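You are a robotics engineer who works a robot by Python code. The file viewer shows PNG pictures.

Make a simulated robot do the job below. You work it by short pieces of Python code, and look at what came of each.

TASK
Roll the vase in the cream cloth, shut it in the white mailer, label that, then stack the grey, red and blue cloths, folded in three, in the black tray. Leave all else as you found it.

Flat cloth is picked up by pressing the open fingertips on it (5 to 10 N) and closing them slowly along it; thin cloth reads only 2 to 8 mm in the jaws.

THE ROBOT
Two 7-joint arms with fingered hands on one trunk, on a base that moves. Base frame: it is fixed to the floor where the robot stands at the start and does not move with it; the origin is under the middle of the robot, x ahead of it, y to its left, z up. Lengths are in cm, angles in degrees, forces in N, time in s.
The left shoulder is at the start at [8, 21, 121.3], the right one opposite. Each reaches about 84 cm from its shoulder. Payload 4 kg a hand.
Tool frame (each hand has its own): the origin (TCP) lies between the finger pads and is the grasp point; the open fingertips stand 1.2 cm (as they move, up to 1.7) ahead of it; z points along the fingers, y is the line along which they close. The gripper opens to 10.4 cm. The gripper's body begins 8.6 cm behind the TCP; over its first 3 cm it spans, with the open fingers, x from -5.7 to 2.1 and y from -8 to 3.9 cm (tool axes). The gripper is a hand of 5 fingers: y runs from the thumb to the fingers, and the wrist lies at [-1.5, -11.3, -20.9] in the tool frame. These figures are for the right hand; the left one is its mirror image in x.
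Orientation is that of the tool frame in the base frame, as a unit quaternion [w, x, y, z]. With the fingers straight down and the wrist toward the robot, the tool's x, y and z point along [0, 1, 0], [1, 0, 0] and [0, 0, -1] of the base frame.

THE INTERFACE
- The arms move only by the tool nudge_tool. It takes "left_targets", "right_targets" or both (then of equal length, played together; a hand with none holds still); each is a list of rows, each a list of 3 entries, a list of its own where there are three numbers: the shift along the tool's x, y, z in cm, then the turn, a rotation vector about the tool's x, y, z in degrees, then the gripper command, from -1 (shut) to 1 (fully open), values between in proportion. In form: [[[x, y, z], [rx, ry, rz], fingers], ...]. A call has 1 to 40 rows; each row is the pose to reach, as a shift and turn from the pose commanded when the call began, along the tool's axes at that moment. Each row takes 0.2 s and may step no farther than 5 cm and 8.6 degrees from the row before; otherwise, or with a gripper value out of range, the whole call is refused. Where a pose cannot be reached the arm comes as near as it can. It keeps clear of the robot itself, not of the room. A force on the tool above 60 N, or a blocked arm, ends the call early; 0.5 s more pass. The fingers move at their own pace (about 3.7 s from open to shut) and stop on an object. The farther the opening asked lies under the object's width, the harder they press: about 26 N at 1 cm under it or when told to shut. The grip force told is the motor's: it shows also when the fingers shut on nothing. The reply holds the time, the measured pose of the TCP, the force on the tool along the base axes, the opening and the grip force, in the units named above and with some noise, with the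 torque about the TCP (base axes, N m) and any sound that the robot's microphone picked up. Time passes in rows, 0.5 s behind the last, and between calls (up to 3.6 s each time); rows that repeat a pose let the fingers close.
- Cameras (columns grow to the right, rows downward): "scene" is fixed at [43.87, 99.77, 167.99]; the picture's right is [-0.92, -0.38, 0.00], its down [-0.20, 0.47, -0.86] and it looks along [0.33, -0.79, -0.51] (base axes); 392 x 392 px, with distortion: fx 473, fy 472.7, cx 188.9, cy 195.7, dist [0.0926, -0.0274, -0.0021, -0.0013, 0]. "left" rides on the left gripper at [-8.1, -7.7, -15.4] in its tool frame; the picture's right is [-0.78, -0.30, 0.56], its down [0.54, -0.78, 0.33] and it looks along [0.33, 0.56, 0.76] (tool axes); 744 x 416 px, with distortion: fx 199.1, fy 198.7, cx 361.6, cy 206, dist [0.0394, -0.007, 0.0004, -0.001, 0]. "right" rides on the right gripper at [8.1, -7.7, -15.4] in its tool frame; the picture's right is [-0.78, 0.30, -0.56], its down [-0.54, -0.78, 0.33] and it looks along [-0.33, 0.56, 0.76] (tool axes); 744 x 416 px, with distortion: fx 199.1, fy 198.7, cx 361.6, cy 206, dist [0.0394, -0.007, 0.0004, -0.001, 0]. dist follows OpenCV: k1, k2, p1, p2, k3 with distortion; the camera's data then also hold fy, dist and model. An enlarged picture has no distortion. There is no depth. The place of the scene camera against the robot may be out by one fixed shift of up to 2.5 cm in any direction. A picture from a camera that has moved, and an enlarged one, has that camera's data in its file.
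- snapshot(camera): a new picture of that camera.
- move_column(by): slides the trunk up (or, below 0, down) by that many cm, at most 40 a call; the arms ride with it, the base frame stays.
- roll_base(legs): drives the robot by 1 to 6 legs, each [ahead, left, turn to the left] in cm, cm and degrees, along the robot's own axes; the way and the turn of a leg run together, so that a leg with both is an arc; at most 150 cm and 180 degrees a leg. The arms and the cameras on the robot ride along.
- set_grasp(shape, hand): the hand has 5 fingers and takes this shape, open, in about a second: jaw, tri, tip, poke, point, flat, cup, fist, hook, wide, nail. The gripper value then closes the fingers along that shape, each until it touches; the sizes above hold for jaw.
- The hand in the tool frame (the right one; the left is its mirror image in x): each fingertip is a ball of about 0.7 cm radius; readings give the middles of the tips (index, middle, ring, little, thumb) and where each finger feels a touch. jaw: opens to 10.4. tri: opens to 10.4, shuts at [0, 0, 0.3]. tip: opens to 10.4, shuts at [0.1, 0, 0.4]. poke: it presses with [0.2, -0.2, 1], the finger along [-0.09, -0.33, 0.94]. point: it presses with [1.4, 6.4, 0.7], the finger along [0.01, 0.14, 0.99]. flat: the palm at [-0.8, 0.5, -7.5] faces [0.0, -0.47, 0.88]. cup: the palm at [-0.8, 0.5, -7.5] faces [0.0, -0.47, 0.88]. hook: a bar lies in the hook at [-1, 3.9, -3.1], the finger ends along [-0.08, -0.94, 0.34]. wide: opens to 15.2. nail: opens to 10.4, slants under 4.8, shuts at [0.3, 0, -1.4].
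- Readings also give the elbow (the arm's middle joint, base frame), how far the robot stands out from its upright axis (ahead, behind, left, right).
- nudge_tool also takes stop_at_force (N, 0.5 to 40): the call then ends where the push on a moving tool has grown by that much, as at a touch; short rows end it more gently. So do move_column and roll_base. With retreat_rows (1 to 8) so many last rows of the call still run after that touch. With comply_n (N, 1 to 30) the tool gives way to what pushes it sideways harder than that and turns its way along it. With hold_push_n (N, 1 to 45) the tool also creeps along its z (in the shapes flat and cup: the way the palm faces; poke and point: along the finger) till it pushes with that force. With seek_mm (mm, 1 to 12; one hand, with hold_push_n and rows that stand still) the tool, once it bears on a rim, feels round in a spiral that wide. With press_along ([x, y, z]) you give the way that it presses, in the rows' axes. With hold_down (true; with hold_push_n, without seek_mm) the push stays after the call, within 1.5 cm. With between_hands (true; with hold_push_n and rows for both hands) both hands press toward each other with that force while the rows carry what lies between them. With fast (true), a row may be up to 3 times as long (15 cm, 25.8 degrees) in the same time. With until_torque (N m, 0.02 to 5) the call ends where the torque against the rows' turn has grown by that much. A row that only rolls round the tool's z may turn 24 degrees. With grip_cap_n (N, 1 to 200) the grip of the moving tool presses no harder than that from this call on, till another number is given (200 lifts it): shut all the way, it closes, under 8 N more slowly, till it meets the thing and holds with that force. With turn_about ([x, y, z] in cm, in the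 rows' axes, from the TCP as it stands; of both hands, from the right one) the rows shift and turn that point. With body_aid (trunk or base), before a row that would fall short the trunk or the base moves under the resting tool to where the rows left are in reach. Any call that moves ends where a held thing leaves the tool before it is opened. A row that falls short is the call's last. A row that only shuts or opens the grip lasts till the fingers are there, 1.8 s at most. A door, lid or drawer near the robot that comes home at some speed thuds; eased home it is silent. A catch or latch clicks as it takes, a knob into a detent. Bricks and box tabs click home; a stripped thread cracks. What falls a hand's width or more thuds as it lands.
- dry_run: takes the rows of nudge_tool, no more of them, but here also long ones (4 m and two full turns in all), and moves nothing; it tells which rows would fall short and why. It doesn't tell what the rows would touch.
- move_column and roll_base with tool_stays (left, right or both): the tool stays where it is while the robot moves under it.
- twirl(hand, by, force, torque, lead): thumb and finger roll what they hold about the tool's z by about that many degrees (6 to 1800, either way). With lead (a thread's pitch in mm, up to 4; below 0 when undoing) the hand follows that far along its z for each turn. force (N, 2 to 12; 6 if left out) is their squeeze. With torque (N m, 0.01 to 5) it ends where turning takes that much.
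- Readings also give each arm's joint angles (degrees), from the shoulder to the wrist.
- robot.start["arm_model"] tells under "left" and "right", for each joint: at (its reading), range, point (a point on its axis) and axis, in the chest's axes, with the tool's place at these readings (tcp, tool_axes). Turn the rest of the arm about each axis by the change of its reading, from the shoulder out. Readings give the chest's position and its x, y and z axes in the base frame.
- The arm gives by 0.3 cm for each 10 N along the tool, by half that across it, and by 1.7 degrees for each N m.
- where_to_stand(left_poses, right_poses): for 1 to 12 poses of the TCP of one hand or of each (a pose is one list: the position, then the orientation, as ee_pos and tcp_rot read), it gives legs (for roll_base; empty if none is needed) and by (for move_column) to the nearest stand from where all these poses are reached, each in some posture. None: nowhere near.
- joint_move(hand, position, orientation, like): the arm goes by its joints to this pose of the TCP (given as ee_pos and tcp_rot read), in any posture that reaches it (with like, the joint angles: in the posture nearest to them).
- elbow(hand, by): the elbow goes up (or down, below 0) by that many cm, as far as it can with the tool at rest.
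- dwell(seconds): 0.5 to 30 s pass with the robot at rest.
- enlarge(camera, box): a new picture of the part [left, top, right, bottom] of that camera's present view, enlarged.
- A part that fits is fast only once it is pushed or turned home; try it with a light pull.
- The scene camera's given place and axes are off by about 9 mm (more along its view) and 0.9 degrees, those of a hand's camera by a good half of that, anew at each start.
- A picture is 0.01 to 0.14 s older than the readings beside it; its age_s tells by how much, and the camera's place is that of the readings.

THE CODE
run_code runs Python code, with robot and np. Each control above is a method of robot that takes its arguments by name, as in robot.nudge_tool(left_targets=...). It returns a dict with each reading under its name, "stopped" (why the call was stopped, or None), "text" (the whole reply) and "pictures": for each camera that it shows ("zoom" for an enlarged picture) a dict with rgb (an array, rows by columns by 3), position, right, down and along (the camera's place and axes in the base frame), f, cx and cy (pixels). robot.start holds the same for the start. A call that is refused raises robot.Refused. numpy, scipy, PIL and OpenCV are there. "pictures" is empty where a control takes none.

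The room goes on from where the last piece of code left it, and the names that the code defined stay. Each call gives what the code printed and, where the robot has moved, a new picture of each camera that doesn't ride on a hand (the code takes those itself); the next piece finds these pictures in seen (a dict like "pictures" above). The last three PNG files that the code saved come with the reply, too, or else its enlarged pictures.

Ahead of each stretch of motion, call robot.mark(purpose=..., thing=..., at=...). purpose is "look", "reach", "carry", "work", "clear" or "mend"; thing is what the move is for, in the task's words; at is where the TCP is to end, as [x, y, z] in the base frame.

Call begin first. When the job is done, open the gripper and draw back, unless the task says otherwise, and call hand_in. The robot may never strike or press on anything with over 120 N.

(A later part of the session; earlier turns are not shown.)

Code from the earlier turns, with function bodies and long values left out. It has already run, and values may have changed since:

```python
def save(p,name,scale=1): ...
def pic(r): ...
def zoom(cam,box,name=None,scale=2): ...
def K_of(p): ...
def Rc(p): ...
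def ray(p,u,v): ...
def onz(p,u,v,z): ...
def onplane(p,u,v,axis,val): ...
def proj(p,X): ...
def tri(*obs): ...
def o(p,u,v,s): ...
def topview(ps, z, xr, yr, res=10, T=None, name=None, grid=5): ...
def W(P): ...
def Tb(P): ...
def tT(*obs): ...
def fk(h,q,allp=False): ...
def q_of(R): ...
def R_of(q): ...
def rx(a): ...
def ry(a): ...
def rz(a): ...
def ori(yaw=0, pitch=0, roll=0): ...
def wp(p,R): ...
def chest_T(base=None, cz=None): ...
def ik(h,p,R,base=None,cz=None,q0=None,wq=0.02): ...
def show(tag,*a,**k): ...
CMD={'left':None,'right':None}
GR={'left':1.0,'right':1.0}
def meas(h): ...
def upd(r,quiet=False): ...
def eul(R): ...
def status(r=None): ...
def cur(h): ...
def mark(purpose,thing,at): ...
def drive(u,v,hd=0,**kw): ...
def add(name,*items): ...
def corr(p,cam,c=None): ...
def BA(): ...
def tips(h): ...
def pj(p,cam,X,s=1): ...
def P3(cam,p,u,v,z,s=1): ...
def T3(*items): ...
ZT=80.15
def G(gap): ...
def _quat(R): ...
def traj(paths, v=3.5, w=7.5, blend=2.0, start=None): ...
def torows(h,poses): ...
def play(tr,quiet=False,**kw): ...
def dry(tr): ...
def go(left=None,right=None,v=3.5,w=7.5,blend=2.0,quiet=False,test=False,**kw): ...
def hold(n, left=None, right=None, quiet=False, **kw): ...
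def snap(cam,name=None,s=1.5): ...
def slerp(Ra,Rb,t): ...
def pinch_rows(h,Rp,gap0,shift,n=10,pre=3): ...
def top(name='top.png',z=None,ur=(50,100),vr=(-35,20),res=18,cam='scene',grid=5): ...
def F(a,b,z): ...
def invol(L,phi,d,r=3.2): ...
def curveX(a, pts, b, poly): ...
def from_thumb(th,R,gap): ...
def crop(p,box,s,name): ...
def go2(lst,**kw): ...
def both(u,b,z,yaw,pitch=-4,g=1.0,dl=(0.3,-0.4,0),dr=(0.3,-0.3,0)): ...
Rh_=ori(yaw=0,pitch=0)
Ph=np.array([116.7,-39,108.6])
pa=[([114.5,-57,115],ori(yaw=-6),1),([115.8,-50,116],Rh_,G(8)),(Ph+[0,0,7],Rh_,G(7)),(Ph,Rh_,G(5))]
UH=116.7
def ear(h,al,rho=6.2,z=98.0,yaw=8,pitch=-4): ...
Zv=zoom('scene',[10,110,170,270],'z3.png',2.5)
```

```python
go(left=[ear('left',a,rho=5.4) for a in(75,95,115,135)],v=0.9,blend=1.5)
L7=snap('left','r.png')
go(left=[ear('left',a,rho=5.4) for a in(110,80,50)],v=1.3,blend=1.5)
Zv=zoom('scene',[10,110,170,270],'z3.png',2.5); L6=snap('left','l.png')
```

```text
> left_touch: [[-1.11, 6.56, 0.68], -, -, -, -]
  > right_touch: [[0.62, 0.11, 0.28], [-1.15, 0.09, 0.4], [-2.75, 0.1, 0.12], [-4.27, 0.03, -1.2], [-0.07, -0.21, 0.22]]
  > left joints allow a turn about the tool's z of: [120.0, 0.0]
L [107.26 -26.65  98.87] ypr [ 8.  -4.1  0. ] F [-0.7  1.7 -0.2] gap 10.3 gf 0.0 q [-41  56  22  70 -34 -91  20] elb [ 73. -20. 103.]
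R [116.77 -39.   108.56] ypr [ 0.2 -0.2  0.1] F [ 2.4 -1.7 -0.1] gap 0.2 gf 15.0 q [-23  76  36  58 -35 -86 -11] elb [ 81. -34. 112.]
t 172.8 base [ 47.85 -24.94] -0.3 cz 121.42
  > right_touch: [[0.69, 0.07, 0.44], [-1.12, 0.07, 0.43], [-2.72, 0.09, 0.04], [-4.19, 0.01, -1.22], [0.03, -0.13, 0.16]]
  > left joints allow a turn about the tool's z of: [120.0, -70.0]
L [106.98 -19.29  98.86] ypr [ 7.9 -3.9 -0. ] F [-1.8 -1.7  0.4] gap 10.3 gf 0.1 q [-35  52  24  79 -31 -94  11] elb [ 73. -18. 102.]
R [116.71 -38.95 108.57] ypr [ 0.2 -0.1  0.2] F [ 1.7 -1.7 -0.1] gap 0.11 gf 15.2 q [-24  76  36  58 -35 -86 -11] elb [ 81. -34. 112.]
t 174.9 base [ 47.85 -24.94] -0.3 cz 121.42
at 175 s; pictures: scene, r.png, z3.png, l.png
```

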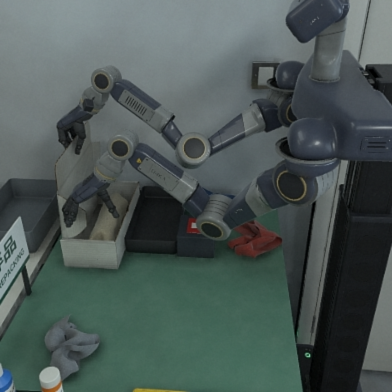

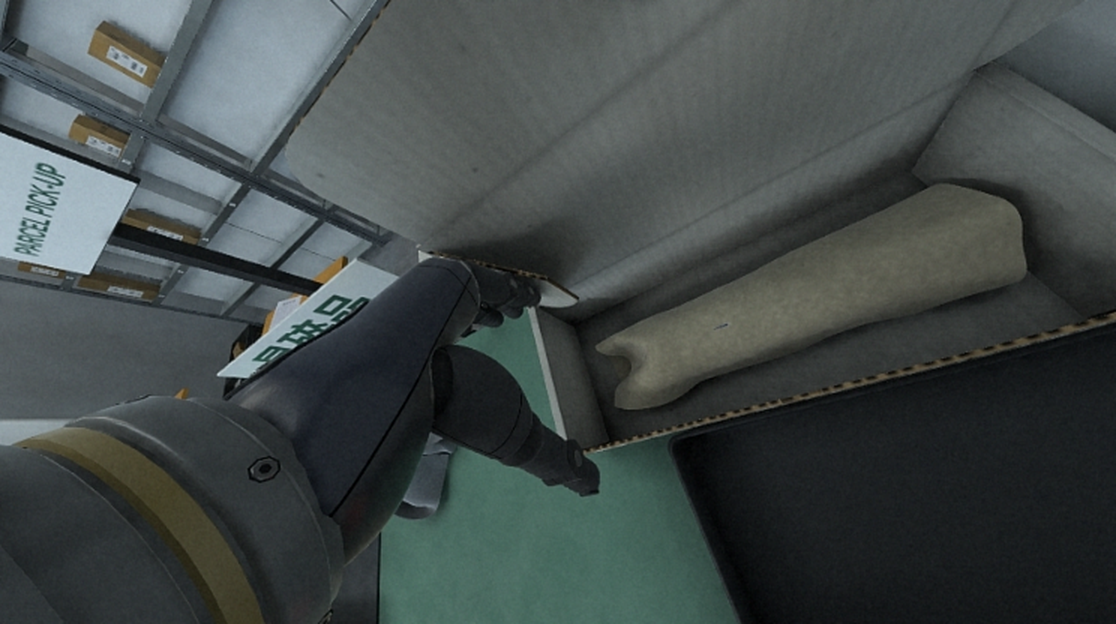

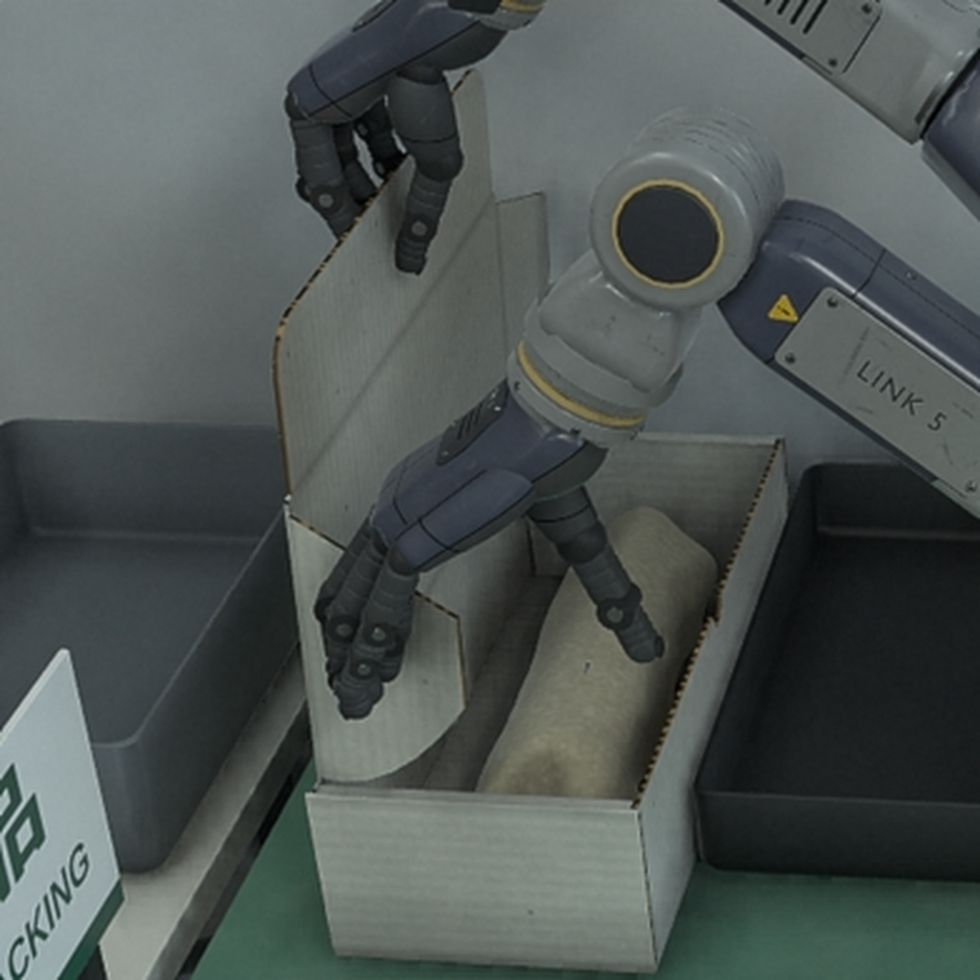

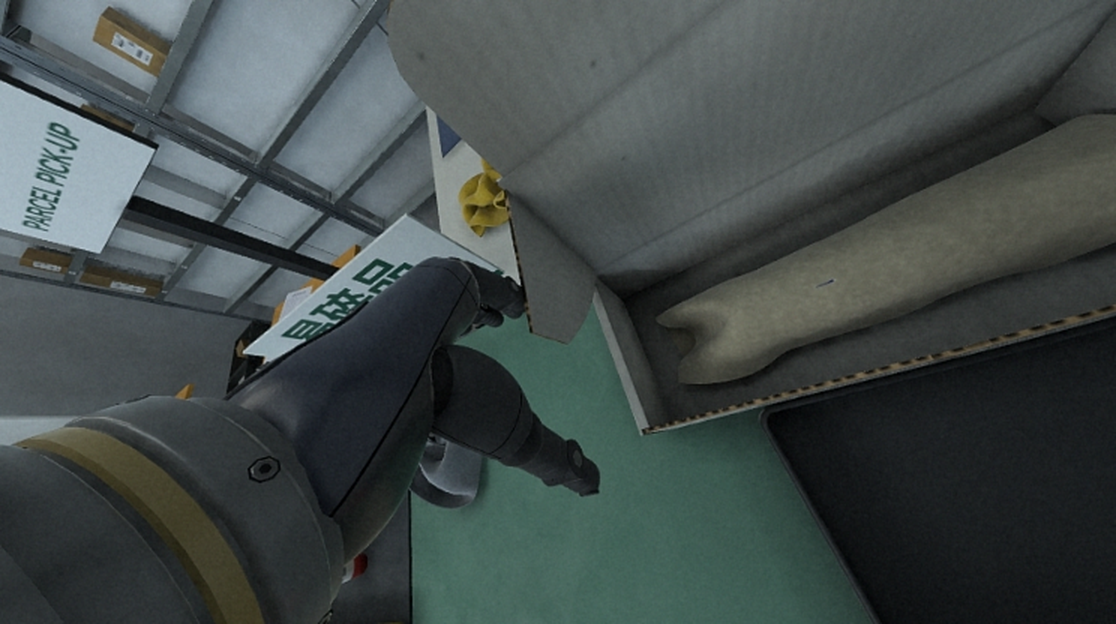

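```python
c=T3(('scene',Zv,459,617,2.5),('left',L6,531,333,1.5)); hh=T3(('scene',Zv,290,514,2.5),('left',L6,508,193,1.5)); print(c,hh)
d=c[0]-hh[0]; print('angle',np.degrees(np.arctan2(-d[0],d[1])), tips('left')[0])
print('box',P3('scene',Zv,655,972,ZT,2.5),P3('scene',Zv,333,957,ZT,2.5),P3('scene',Zv,783,440,89.85,2.5),P3('scene',Zv,636,807,89.85,2.5))
```

```text
(array([108.89, -19.94, 100.36]), [0.25, 0.25]) (array([116.58, -22.44, 103.65]), [0.08, 0.08])
angle 71.93273359014213 [112.48 -19.06  98.12]
box [102.05 -21.06  80.15] [117.5  -20.87  80.15] [101.73 -55.09  89.85] [102.04 -20.86  89.85]
at 175 s; pictures: none, as the robot has not moved
```

```python
go(left=[ear('left',75,5.5,98,8,0),ear('left',105,5.6,97.8,6,10),ear('left',135,5.8,97.6,4,20),ear('left',155,6,97.6,0,25),ear('left',169,6,97.6,0,25)],v=1.1,w=5,blend=1.5)
L7=snap('left','r.png'); Zv=zoom('scene',[10,110,170,270],'z3.png',2.5)
```

```text
> left_touch: [[-1.09, 6.32, 0.71], -, -, -, -]
  > right_touch: [[0.51, 0.09, 0.48], [-1.1, 0.1, 0.39], [-2.77, 0.04, -0.01], [-4.34, -0.08, -1.22], [0.04, -0.23, 0.2]]
  > left joints allow a turn about the tool's z of: [160.0, -20.0]
L [110.28 -27.84  95.62] ypr [-0.1 25.   0.1] F [-3.3  0.4 -0.8] gap 10.14 gf 0.0 q [-44  35  18  81 -37 -57  27] elb [ 67. -16.  96.]
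R [116.71 -38.97 108.58] ypr [ 0.1 -0.1  0.2] F [ 2.7 -1.2 -0.1] gap 0.06 gf 15.0 q [-23  76  36  58 -35 -86 -11] elb [ 81. -34. 112.]
t 178.0 base [ 47.85 -24.94] -0.3 cz 121.39
at 178 s; pictures: scene, r.png, z3.png
```

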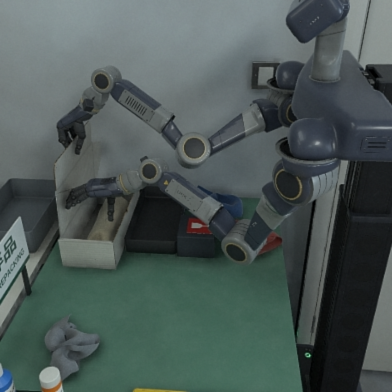

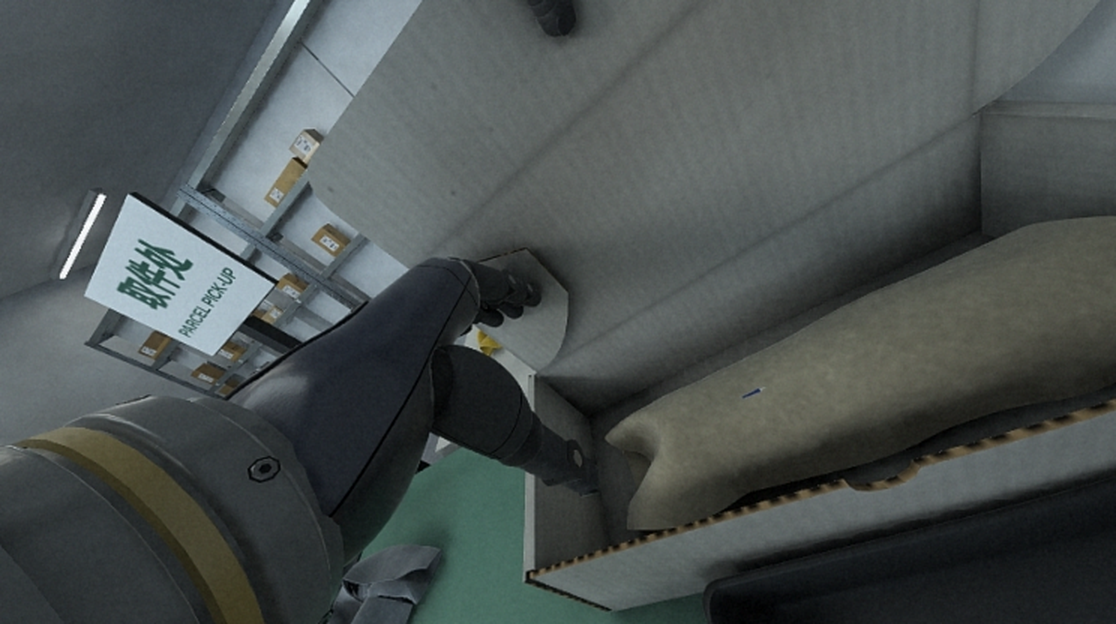

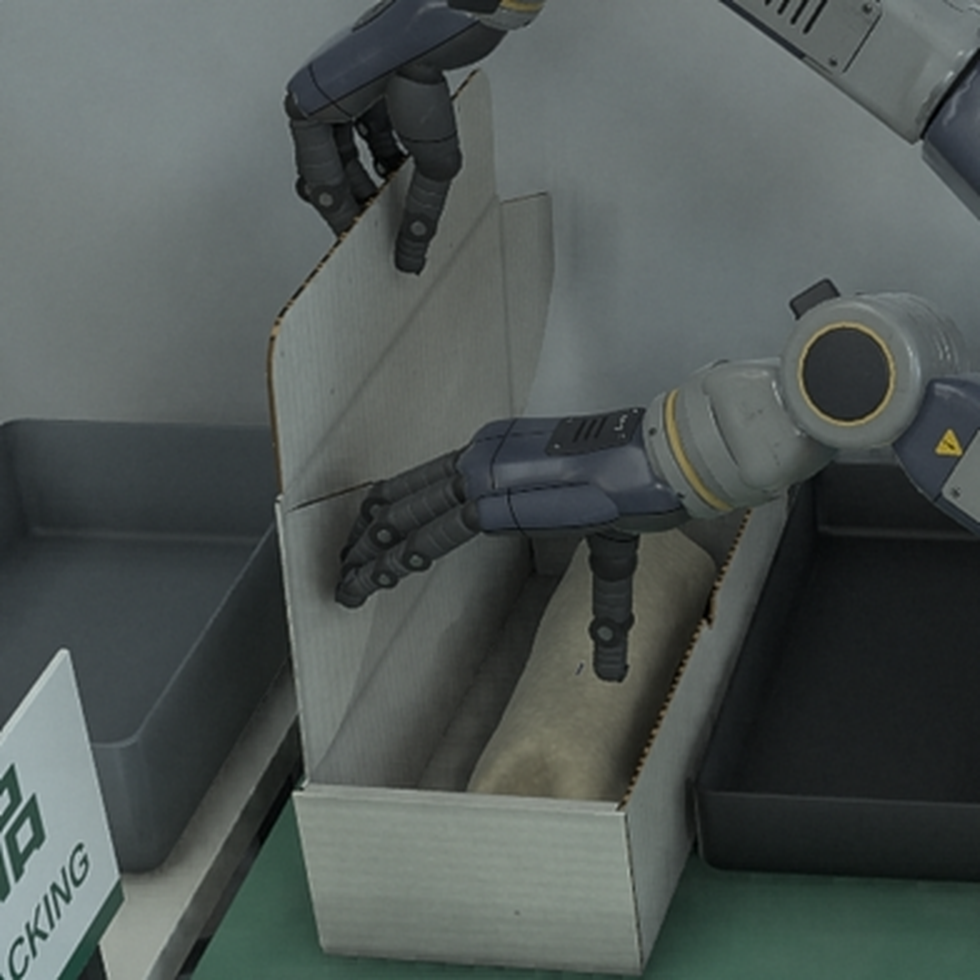

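```python
upd(robot.dwell(seconds=2),quiet=True)
go(left=[ear('left',140,5.6,97.6,2,22),ear('left',100,5.4,97.8,6,15),ear('left',60,5.6,98,8,10)],v=1.3,w=5,blend=1.5)
Zv=zoom('scene',[10,110,170,270],'z3.png',2.5); L6=snap('left','l.png')
```

```text
> right_touch: [[0.69, 0.16, 0.42], [-1.07, 0.09, 0.47], [-2.7, -0.01, 0.09], [-4.2, -0.1, -1.23], [-0.03, -0.13, 0.26]]
  > left joints allow a turn about the tool's z of: [170.0, -30.0]
L [106.26 -19.94  97.5 ] ypr [7.8 9.9 0. ] F [ 0.2  0.5 -1.1] gap 10.3 gf 0.1 q [-40  39  22  91 -32 -82  16] elb [ 68. -16.  97.]
R [116.71 -38.91 108.56] ypr [-0.  -0.2  0.1] F [ 1.5 -0.3 -0.2] gap 0.11 gf 14.6 q [-24  76  36  58 -35 -86 -11] elb [ 81. -34. 112.]
t 182.6 base [ 47.85 -24.94] -0.3 cz 121.39
at 183 s; pictures: scene, z3.png, l.png
```

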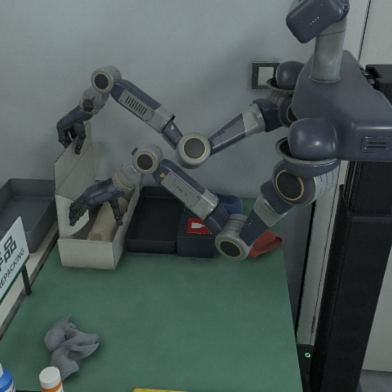

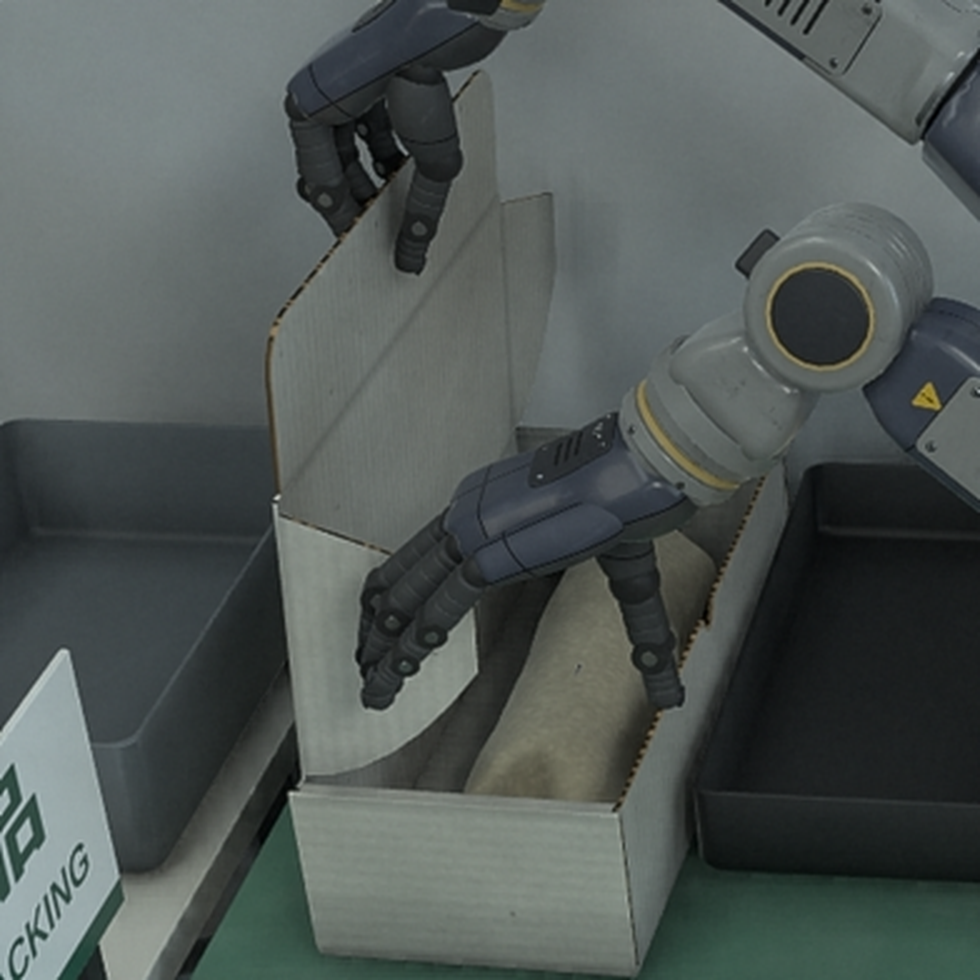

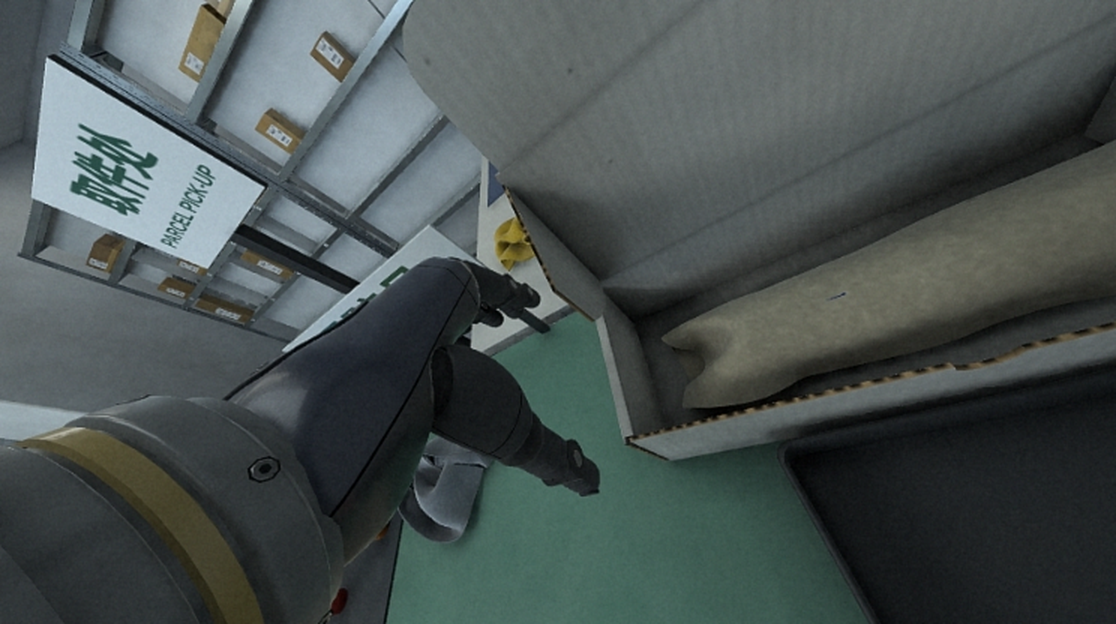

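```python
c=T3(('scene',Zv,478,673,2.5),('left',L6,594,322,1.5)); hh=T3(('scene',Zv,279,513,2.5),('left',L6,507,189,1.5)); print(c,hh)
d=c[0]-hh[0]; print('angle',np.degrees(np.arctan2(-d[0],d[1])))
print('box',P3('scene',Zv,637,975,ZT,2.5),P3('scene',Zv,317,954,ZT,2.5),P3('scene',Zv,617,812,89.85,2.5),P3('scene',Zv,289,792,89.85,2.5),P3('scene',Zv,516,428,89.85,2.5))
print(P3('scene',Zv,550,193,100.8,2.5),P3('scene',Zv,500,203,103.9,2.5))
```

```text
(array([109.52, -23.15,  95.32]), [0.22, 0.22]) (array([117.06, -22.54, 103.55]), [0.0, 0.0])
angle 94.62479327419518
box [102.84 -20.77  80.15] [118.33 -21.02  80.15] [102.8  -20.41  89.85] [118.09 -20.68  89.85] [116.84 -55.28  89.85]
[115.69 -62.75 100.8 ] [115.93 -54.52 103.9 ]
at 183 s; pictures: none, as the robot has not moved
```

```python
mark('reach','white mailer',[116.6,-37.8,108.6])
hold(2,right=[G(2.5),G(5)],quiet=True)
Rl0=ori(yaw=-2)
pl=[([107,-19.5,110],ori(yaw=4,pitch=5),G(9)),([113,-26,116.5],Rl0,G(7)),([116.7,-37.8,115.6],Rl0,G(6)),([116.7,-37.8,108.6],Rl0,G(5))]
pr=[([116.7,-41,115.7],ori(),G(7)),([114.3,-57.3,115.5],ori(yaw=-10,pitch=-3),1),both(118.6,19.3,105.3,12)['right'],both(118.6,19.3,98.2,12)['right']]
go(left=pl,right=pr,v=[2.2,2.5,2.2,1.3],test=True)
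go(left=pl,right=pr,v=[2.2,2.5,2.2,1.3],blend=1.5,quiet=True)
hold(4,left=[G(3.5),G(2),G(0.8),-1],grip_cap_n=15)
Zv=zoom('scene',[10,60,210,260],'z3.png',2.5); R6=snap('right','r.png')
```

```text
26 rows: left hand would fall short: row 20 (row 20: joint 4 at its end (1 is at the shoulder); short by 0.8 cm and 0.0 degrees; the last pose is in reach with the trunk moved by 10.0 cm; with body_aid the robot looks for a place from which the rows are in reach)
left fingertips at the last pose, as now bent (base frame): [[128.2, -0.1, 108.4], [127.9, 1.6, 108.3], [127.6, 3.3, 108.7], [126.8, 4.5, 110.5], [116.8, -2.6, 108.5]]
right fingertips at the last pose, as now bent (base frame): [[128.3, -19.7, 98.3], [128.4, -21.4, 98.3], [128.6, -23.1, 98.7], [129.0, -24.5, 99.9], [121.9, -20.9, 98.9]]
  > left joints allow a turn about the tool's z of: [40.0, 0.0]
L [116.39 -37.14 115.57] ypr [-1.9  0.3 -0. ] F [ 1.  -1.1  0.7] gap 0.0 gf 3.1 q [-33 103  16   3 -34 -73  30] elb [ 80. -21. 126.]
R [113.23 -57.27 105.8 ] ypr [-11.7  -3.7   0.2] F [1.1 0.2 0.4] gap 9.58 gf 0.0 q [ -9  73  42  64 -35 -90 -21] elb [ 83. -41. 111.]
t 193.2 base [ 47.85 -24.94] -0.3 cz 121.34
at 194 s; pictures: scene, z3.png, r.png
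```

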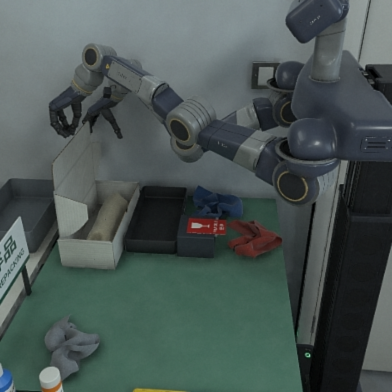

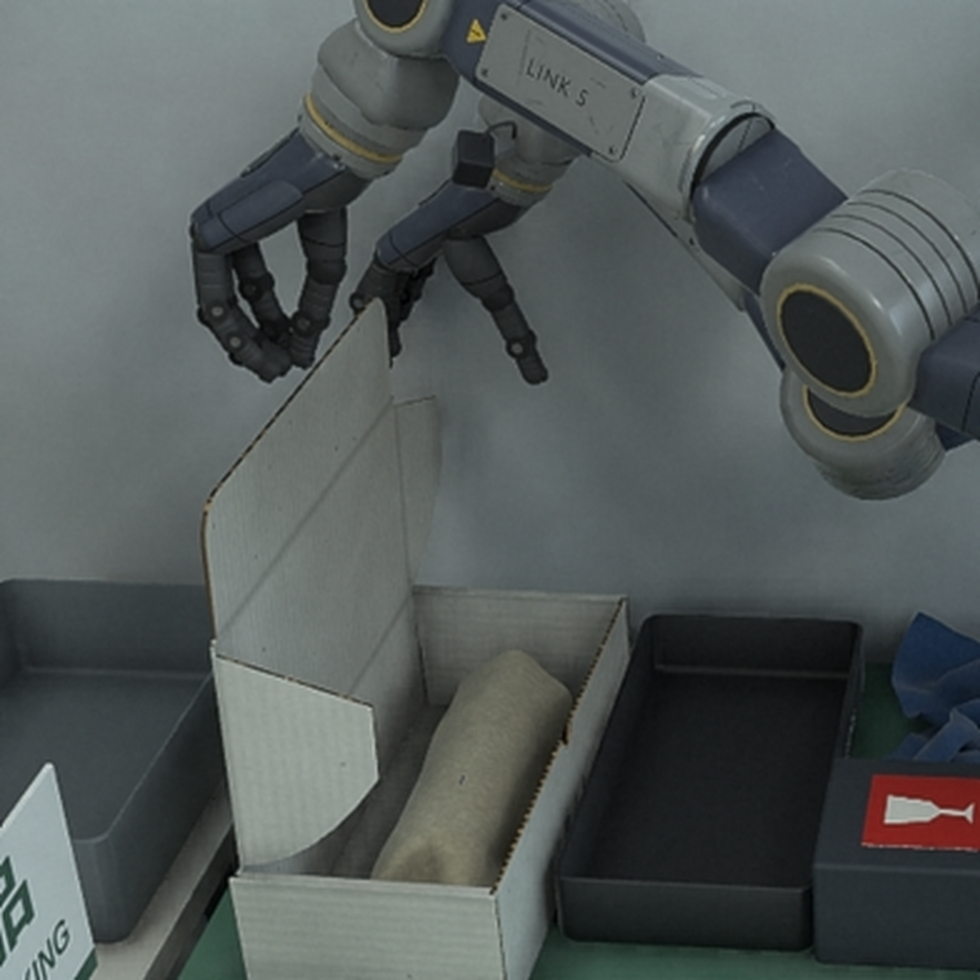

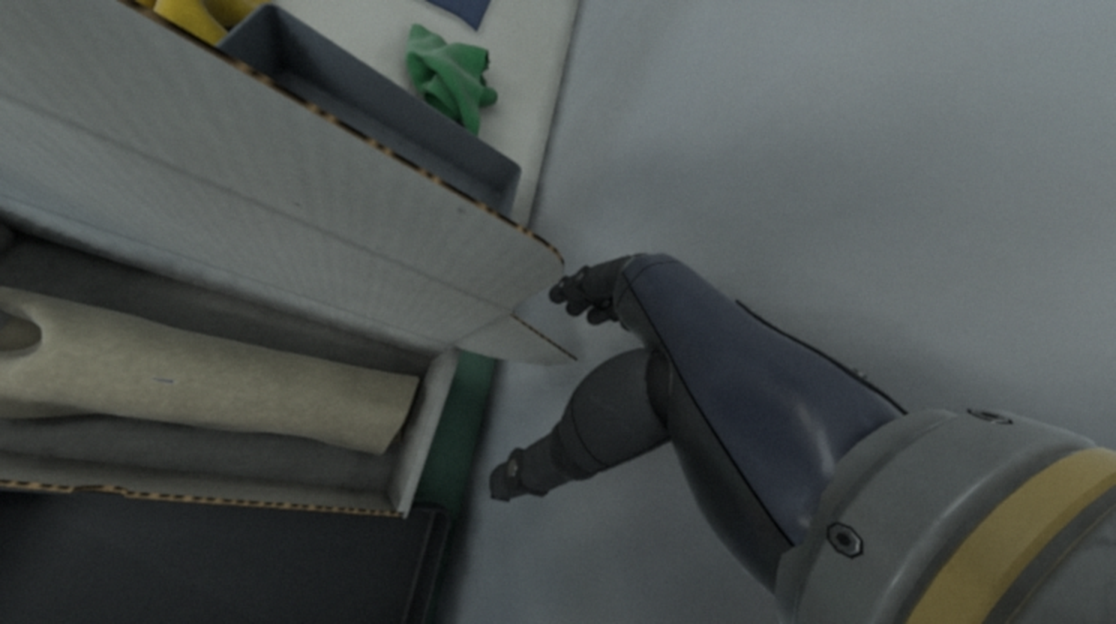

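```python
def go(left=None,right=None,v=3.5,w=7.5,blend=2.0,quiet=False,test=False,check=True,**kw):
    paths={}
    if left is not None: paths['left']=left
    if right is not None: paths['right']=right
    tr=traj(paths,v,w,blend)
    if test: return dry(tr)
    if check:
        N=len(next(iter(tr.values()))); idx=np.unique(np.linspace(0,N-1,min(N,40)).round().astype(int))
        t=robot.dry_run(**{h+'_targets':torows(h,[tr[h][i] for i in idx]) for h in tr})['text']
        if 'every row is in reach' not in t: raise RuntimeError('dry run: '+t.split('\n')[0])
    r=play(tr,quiet,**kw)
    if quiet and 'out of reach' in r['text']: status(r)
    return r
CMD['left']=CMD['right']=None; GR['right']=1.0
hold(1,left=G(4),right=1.0,quiet=True)
go(left=[([116.7,-36.3,113.5],Rl0,G(4)),([116.7,-36.3,108.6],Rl0,G(4))],right=[both(118.6,19.3,103,12)['right'],both(118.6,19.3,98.2,12)['right']],v=1.3,blend=1.5,quiet=True)
hold(3,left=[G(2),G(0.8),-1],grip_cap_n=15)
Zv=zoom('scene',[10,60,210,260],'z3.png',2.5); R6=snap('right','r.png')
```

```text
> left_touch: [[-0.57, 0.36, 0.41], [1.12, 0.34, 0.26], [2.69, 0.22, 0.01], -, [-0.16, -0.06, 0.07]]
  > left joints allow a turn about the tool's z of: [50.0, -10.0]
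L [116.54 -36.15 108.62] ypr [-2.4  0.2 -0.1] F [ 0.6  0.3 -0.2] gap 0.64 gf 14.7 q [-34  88  16  22 -33 -75  25] elb [ 80. -22. 118.]
R [113.09 -57.41  98.99] ypr [-12.2  -4.3   0.1] F [ 1.8 -0.6  0. ] gap 9.58 gf 0.0 q [-10  65  44  65 -32 -83 -20] elb [ 81. -40. 107.]
t 202.7 base [ 47.85 -24.94] -0.3 cz 121.34
at 203 s; pictures: scene, z3.png, r.png
```

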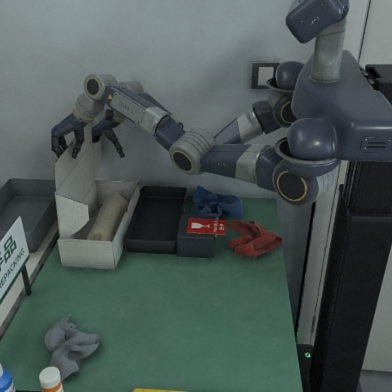

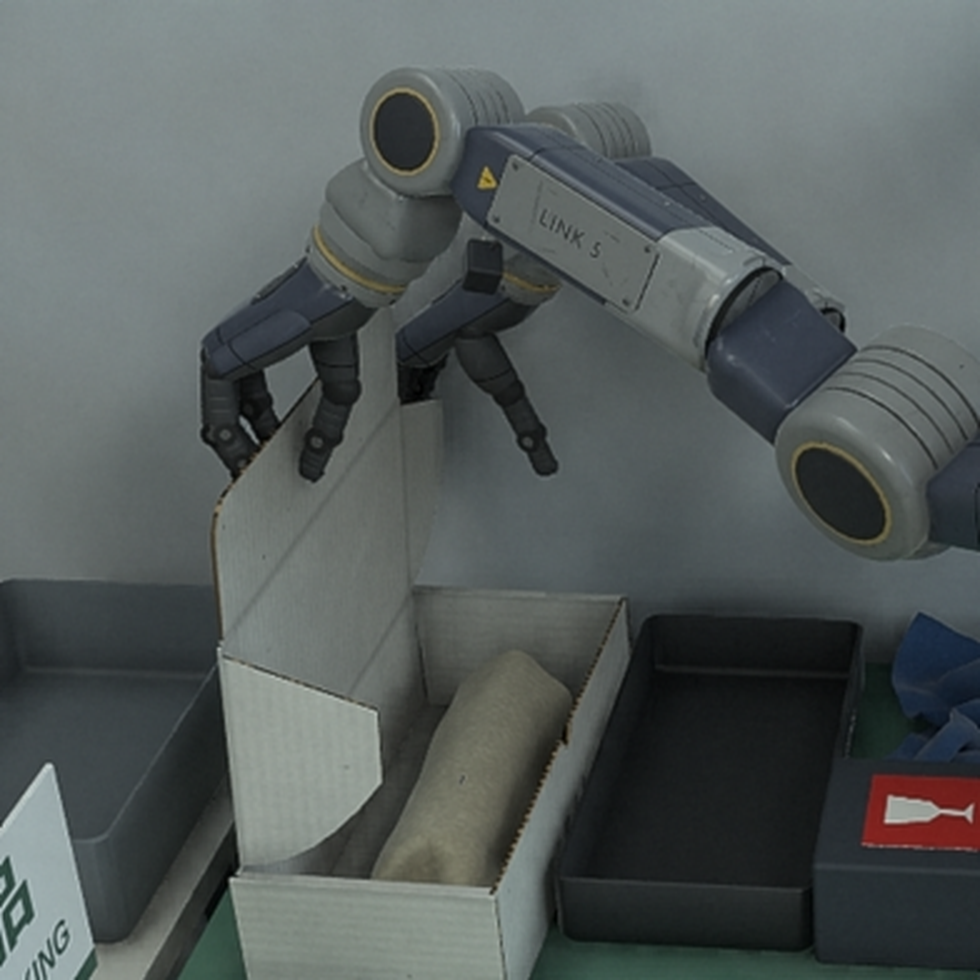

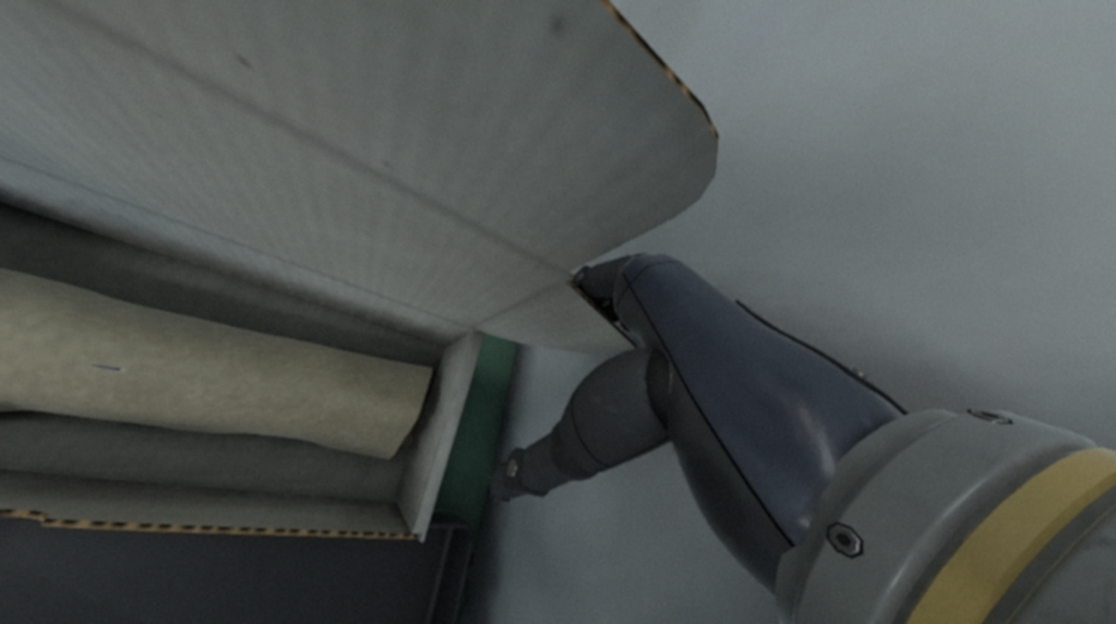

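```python
UH=116.0
mark('work','white mailer',ear('right',169)[0])
go(right=[both(116.3,19.9,98.2,22)['right'],both(113.5,20.3,98,24)['right'],both(111.3,19.2,98,18)['right'],ear('right',75,5.5,98,10,0)],v=0.8,w=4,blend=1.5)
Zv=zoom('scene',[10,60,210,260],'z3.png',2.5); R6=snap('right','r.png')
```

```text
> left_touch: [[-0.45, 0.1, 0.24], [1.11, 0.31, 0.28], [2.8, 0.42, 0.15], [4.35, 0.52, -1.21], [0.0, -0.08, 0.05]]
  > right_touch: [[1.38, 4.17, -3.11], -, -, -, -]
  > right joints allow a turn about the tool's z of: [130.0, -70.0]
L [116.48 -36.21 108.62] ypr [-2.3 -0.   0. ] F [-1.8 -0.8  2.4] gap 0.53 gf 15.1 q [-34  88  16  22 -33 -75  25] elb [ 80. -21. 118.]
R [105.1  -55.94  98.38] ypr [-10.4  -0.3  -0.2] F [ 2.6 -2.7  0.5] gap 9.55 gf 0.0 q [-19  52  48  91 -25 -91 -27] elb [ 77. -37. 102.]
t 206.8 base [ 47.85 -24.94] -0.3 cz 121.43
at 208 s; pictures: scene, z3.png, r.png
```

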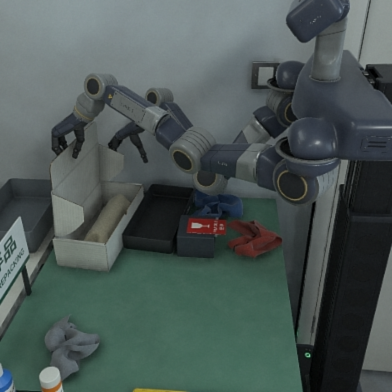

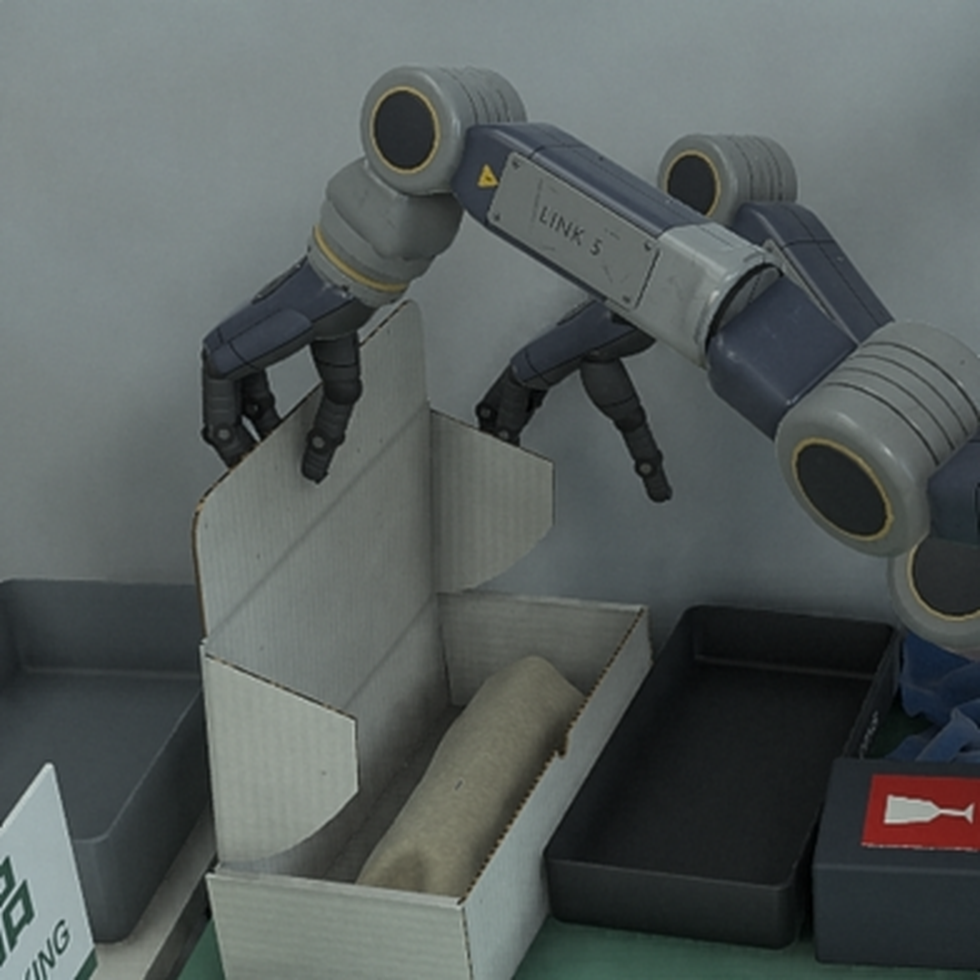

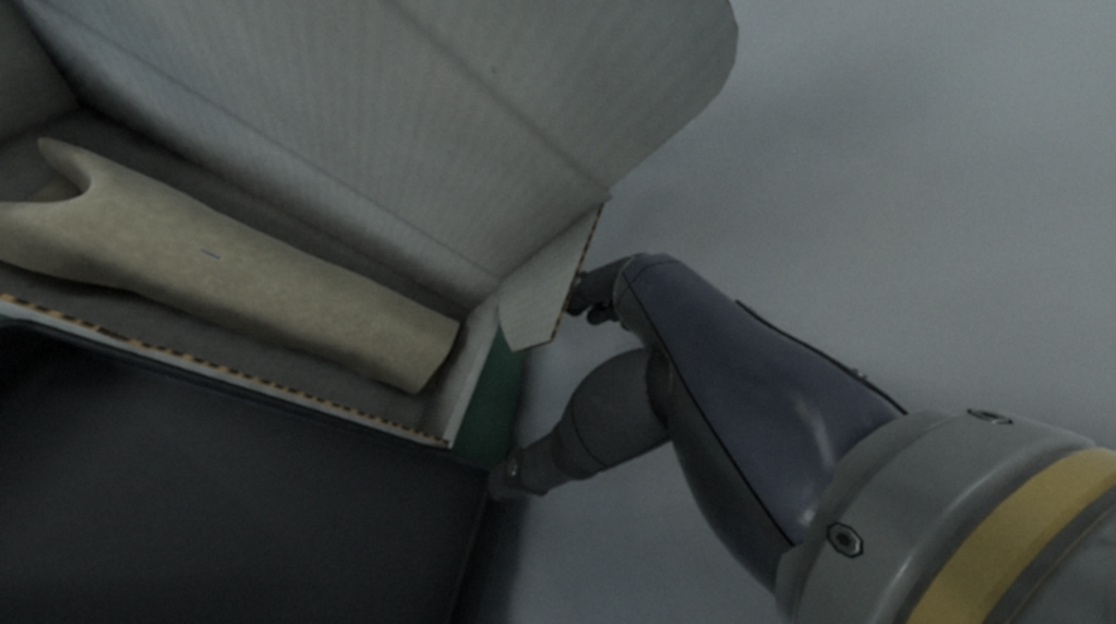

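```python
hh=T3(('scene',Zv,430,408,2.5),('right',R6,604,203,1.5)); c=T3(('scene',Zv,553,463,2.5),('right',R6,552,341,1.5)); print(hh,c, tips('right')[0])
print('box',P3('scene',Zv,460,899,89.85,2.5),P3('scene',Zv,207,875,89.85,2.5),P3('scene',Zv,648,606,89.85,2.5),P3('scene',Zv,440,591,89.85,2.5))
```

```text
(array([113.98, -54.68, 103.85]), [0.14, 0.14]) (array([106.25, -55.17,  99.81]), [0.15, 0.15]) [109.7  -56.18  97.71]
box [104.57 -19.84  89.85] [119.5  -20.89  89.85] [100.01 -53.78  89.85] [114.74 -54.73  89.85]
at 208 s; pictures: none, as the robot has not moved
```

```python
def earR(al,uh,rho,z,yaw,pitch):
    a=np.radians(al); return both(uh-rho*np.sin(a),16.2+rho*np.cos(a),z,yaw,pitch)['right']
go(right=[earR(95,114.4,5.5,97.9,8,6),earR(120,114.7,5.6,97.7,5,15),earR(145,115.3,5.9,97.6,2,23),earR(160,115.9,6.1,97.6,0,25),earR(170,116.3,6.2,97.6,0,25)],v=0.9,w=4,blend=1.5)
Zv=zoom('scene',[10,60,210,260],'z3.png',2.5); R6=snap('right','r.png')
```

```text
> left_touch: [[-0.53, 0.4, 0.41], [1.03, 0.4, 0.34], [2.72, 0.39, 0.07], -, [-0.04, 0.02, -0.03]]
  > right_touch: [[0.93, 6.41, 0.79], [-0.99, 7.23, -0.99], -, -, -]
  > right joints allow a turn about the tool's z of: [100.0, -180.0]
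L [116.57 -36.04 108.62] ypr [-2.   0.2 -0.1] F [0.9 1.5 1.9] gap 0.5 gf 15.3 q [-34  88  16  22 -33 -75  26] elb [ 80. -21. 118.]
R [110.05 -49.38  95.46] ypr [-0.5 24.7 -0.1] F [-2.5 -1.  -1.5] gap 9.69 gf 0.0 q [-32  35  55  96   0 -60 -32] elb [ 68. -36.  96.]
t 213.1 base [ 47.85 -24.94] -0.3 cz 121.38
at 214 s; pictures: scene, z3.png, r.png
```

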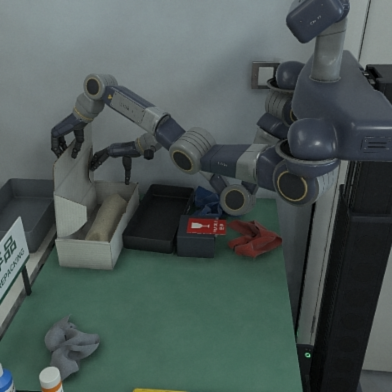

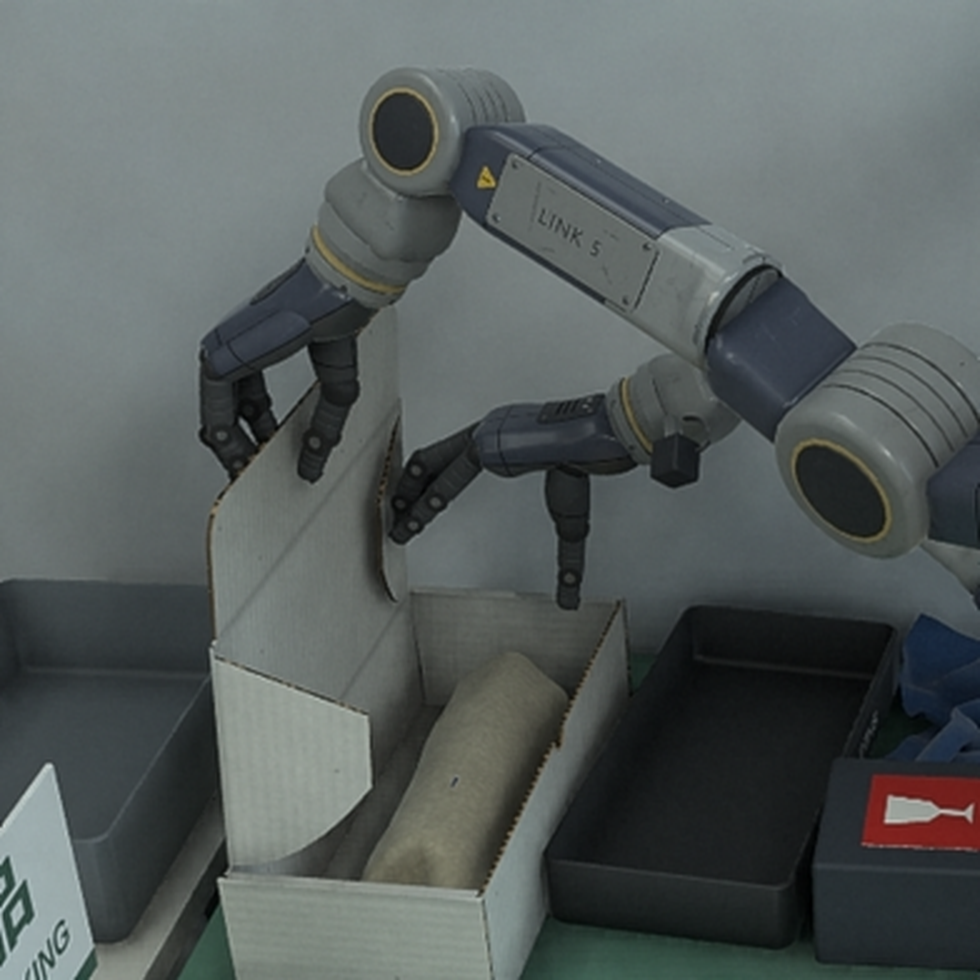

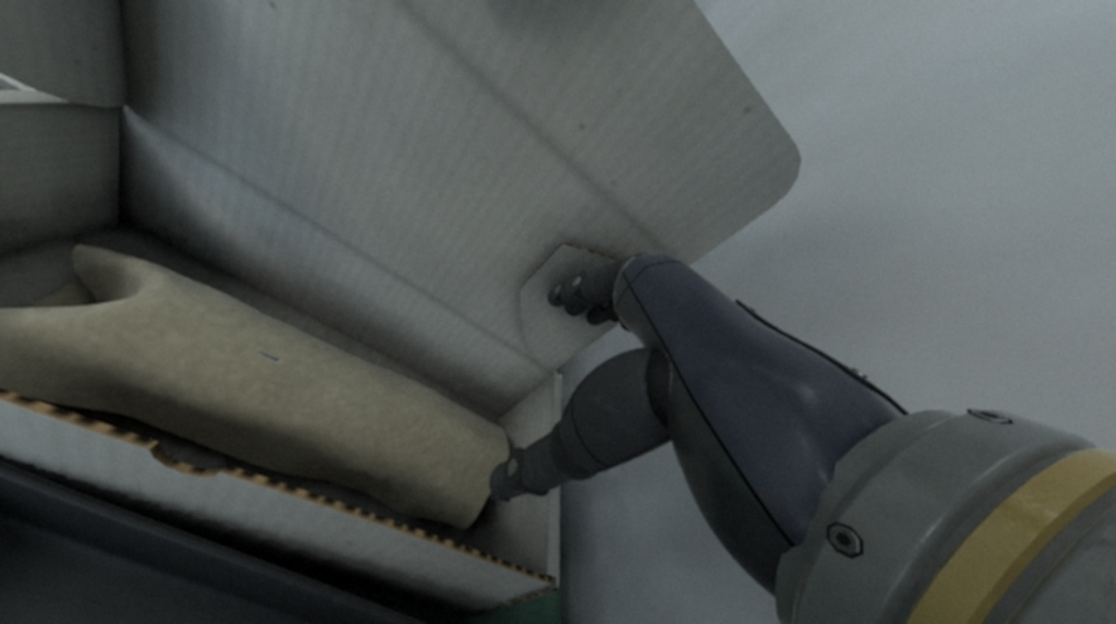

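```python
upd(robot.dwell(seconds=1.0),quiet=True)
mark('clear','white mailer',[92,-54,100])
go(right=[earR(140,116.3,5.8,97.6,2,22),earR(100,116.3,6.5,98,6,18),earR(78,116.3,9,99,8,14),([92,-54,100],ori(yaw=-5,pitch=10),G(7))],v=[1.3,1.3,1.5,2.5],w=5,blend=1.5)
Zv=zoom('scene',[10,110,170,270],'z3.png',2.5); R6=snap('right','r.png')
```

```text
> left_touch: [[-0.67, 0.37, 0.39], [1.1, 0.35, 0.36], [2.67, 0.34, 0.11], [4.18, 0.23, -1.16], [-0.1, -0.01, -0.07]]
  > right joints allow a turn about the tool's z of: [140.0, -30.0]
L [116.51 -36.06 108.59] ypr [-2.   0.1 -0.1] F [-0.7  1.5  2. ] gap 0.53 gf 14.8 q [-34  88  16  21 -33 -75  26] elb [ 80. -21. 118.]
R [ 91.99 -53.94 100.14] ypr [-5.2  9.7 -0.1] F [ 1.3  0.7 -0.4] gap 7.14 gf 0.0 q [ -30   34   58  128   -7 -103  -34] elb [ 68. -37.  96.]
t 221.0 base [ 47.85 -24.94] -0.3 cz 121.34
at 221 s; pictures: scene, z3.png, r.png
```

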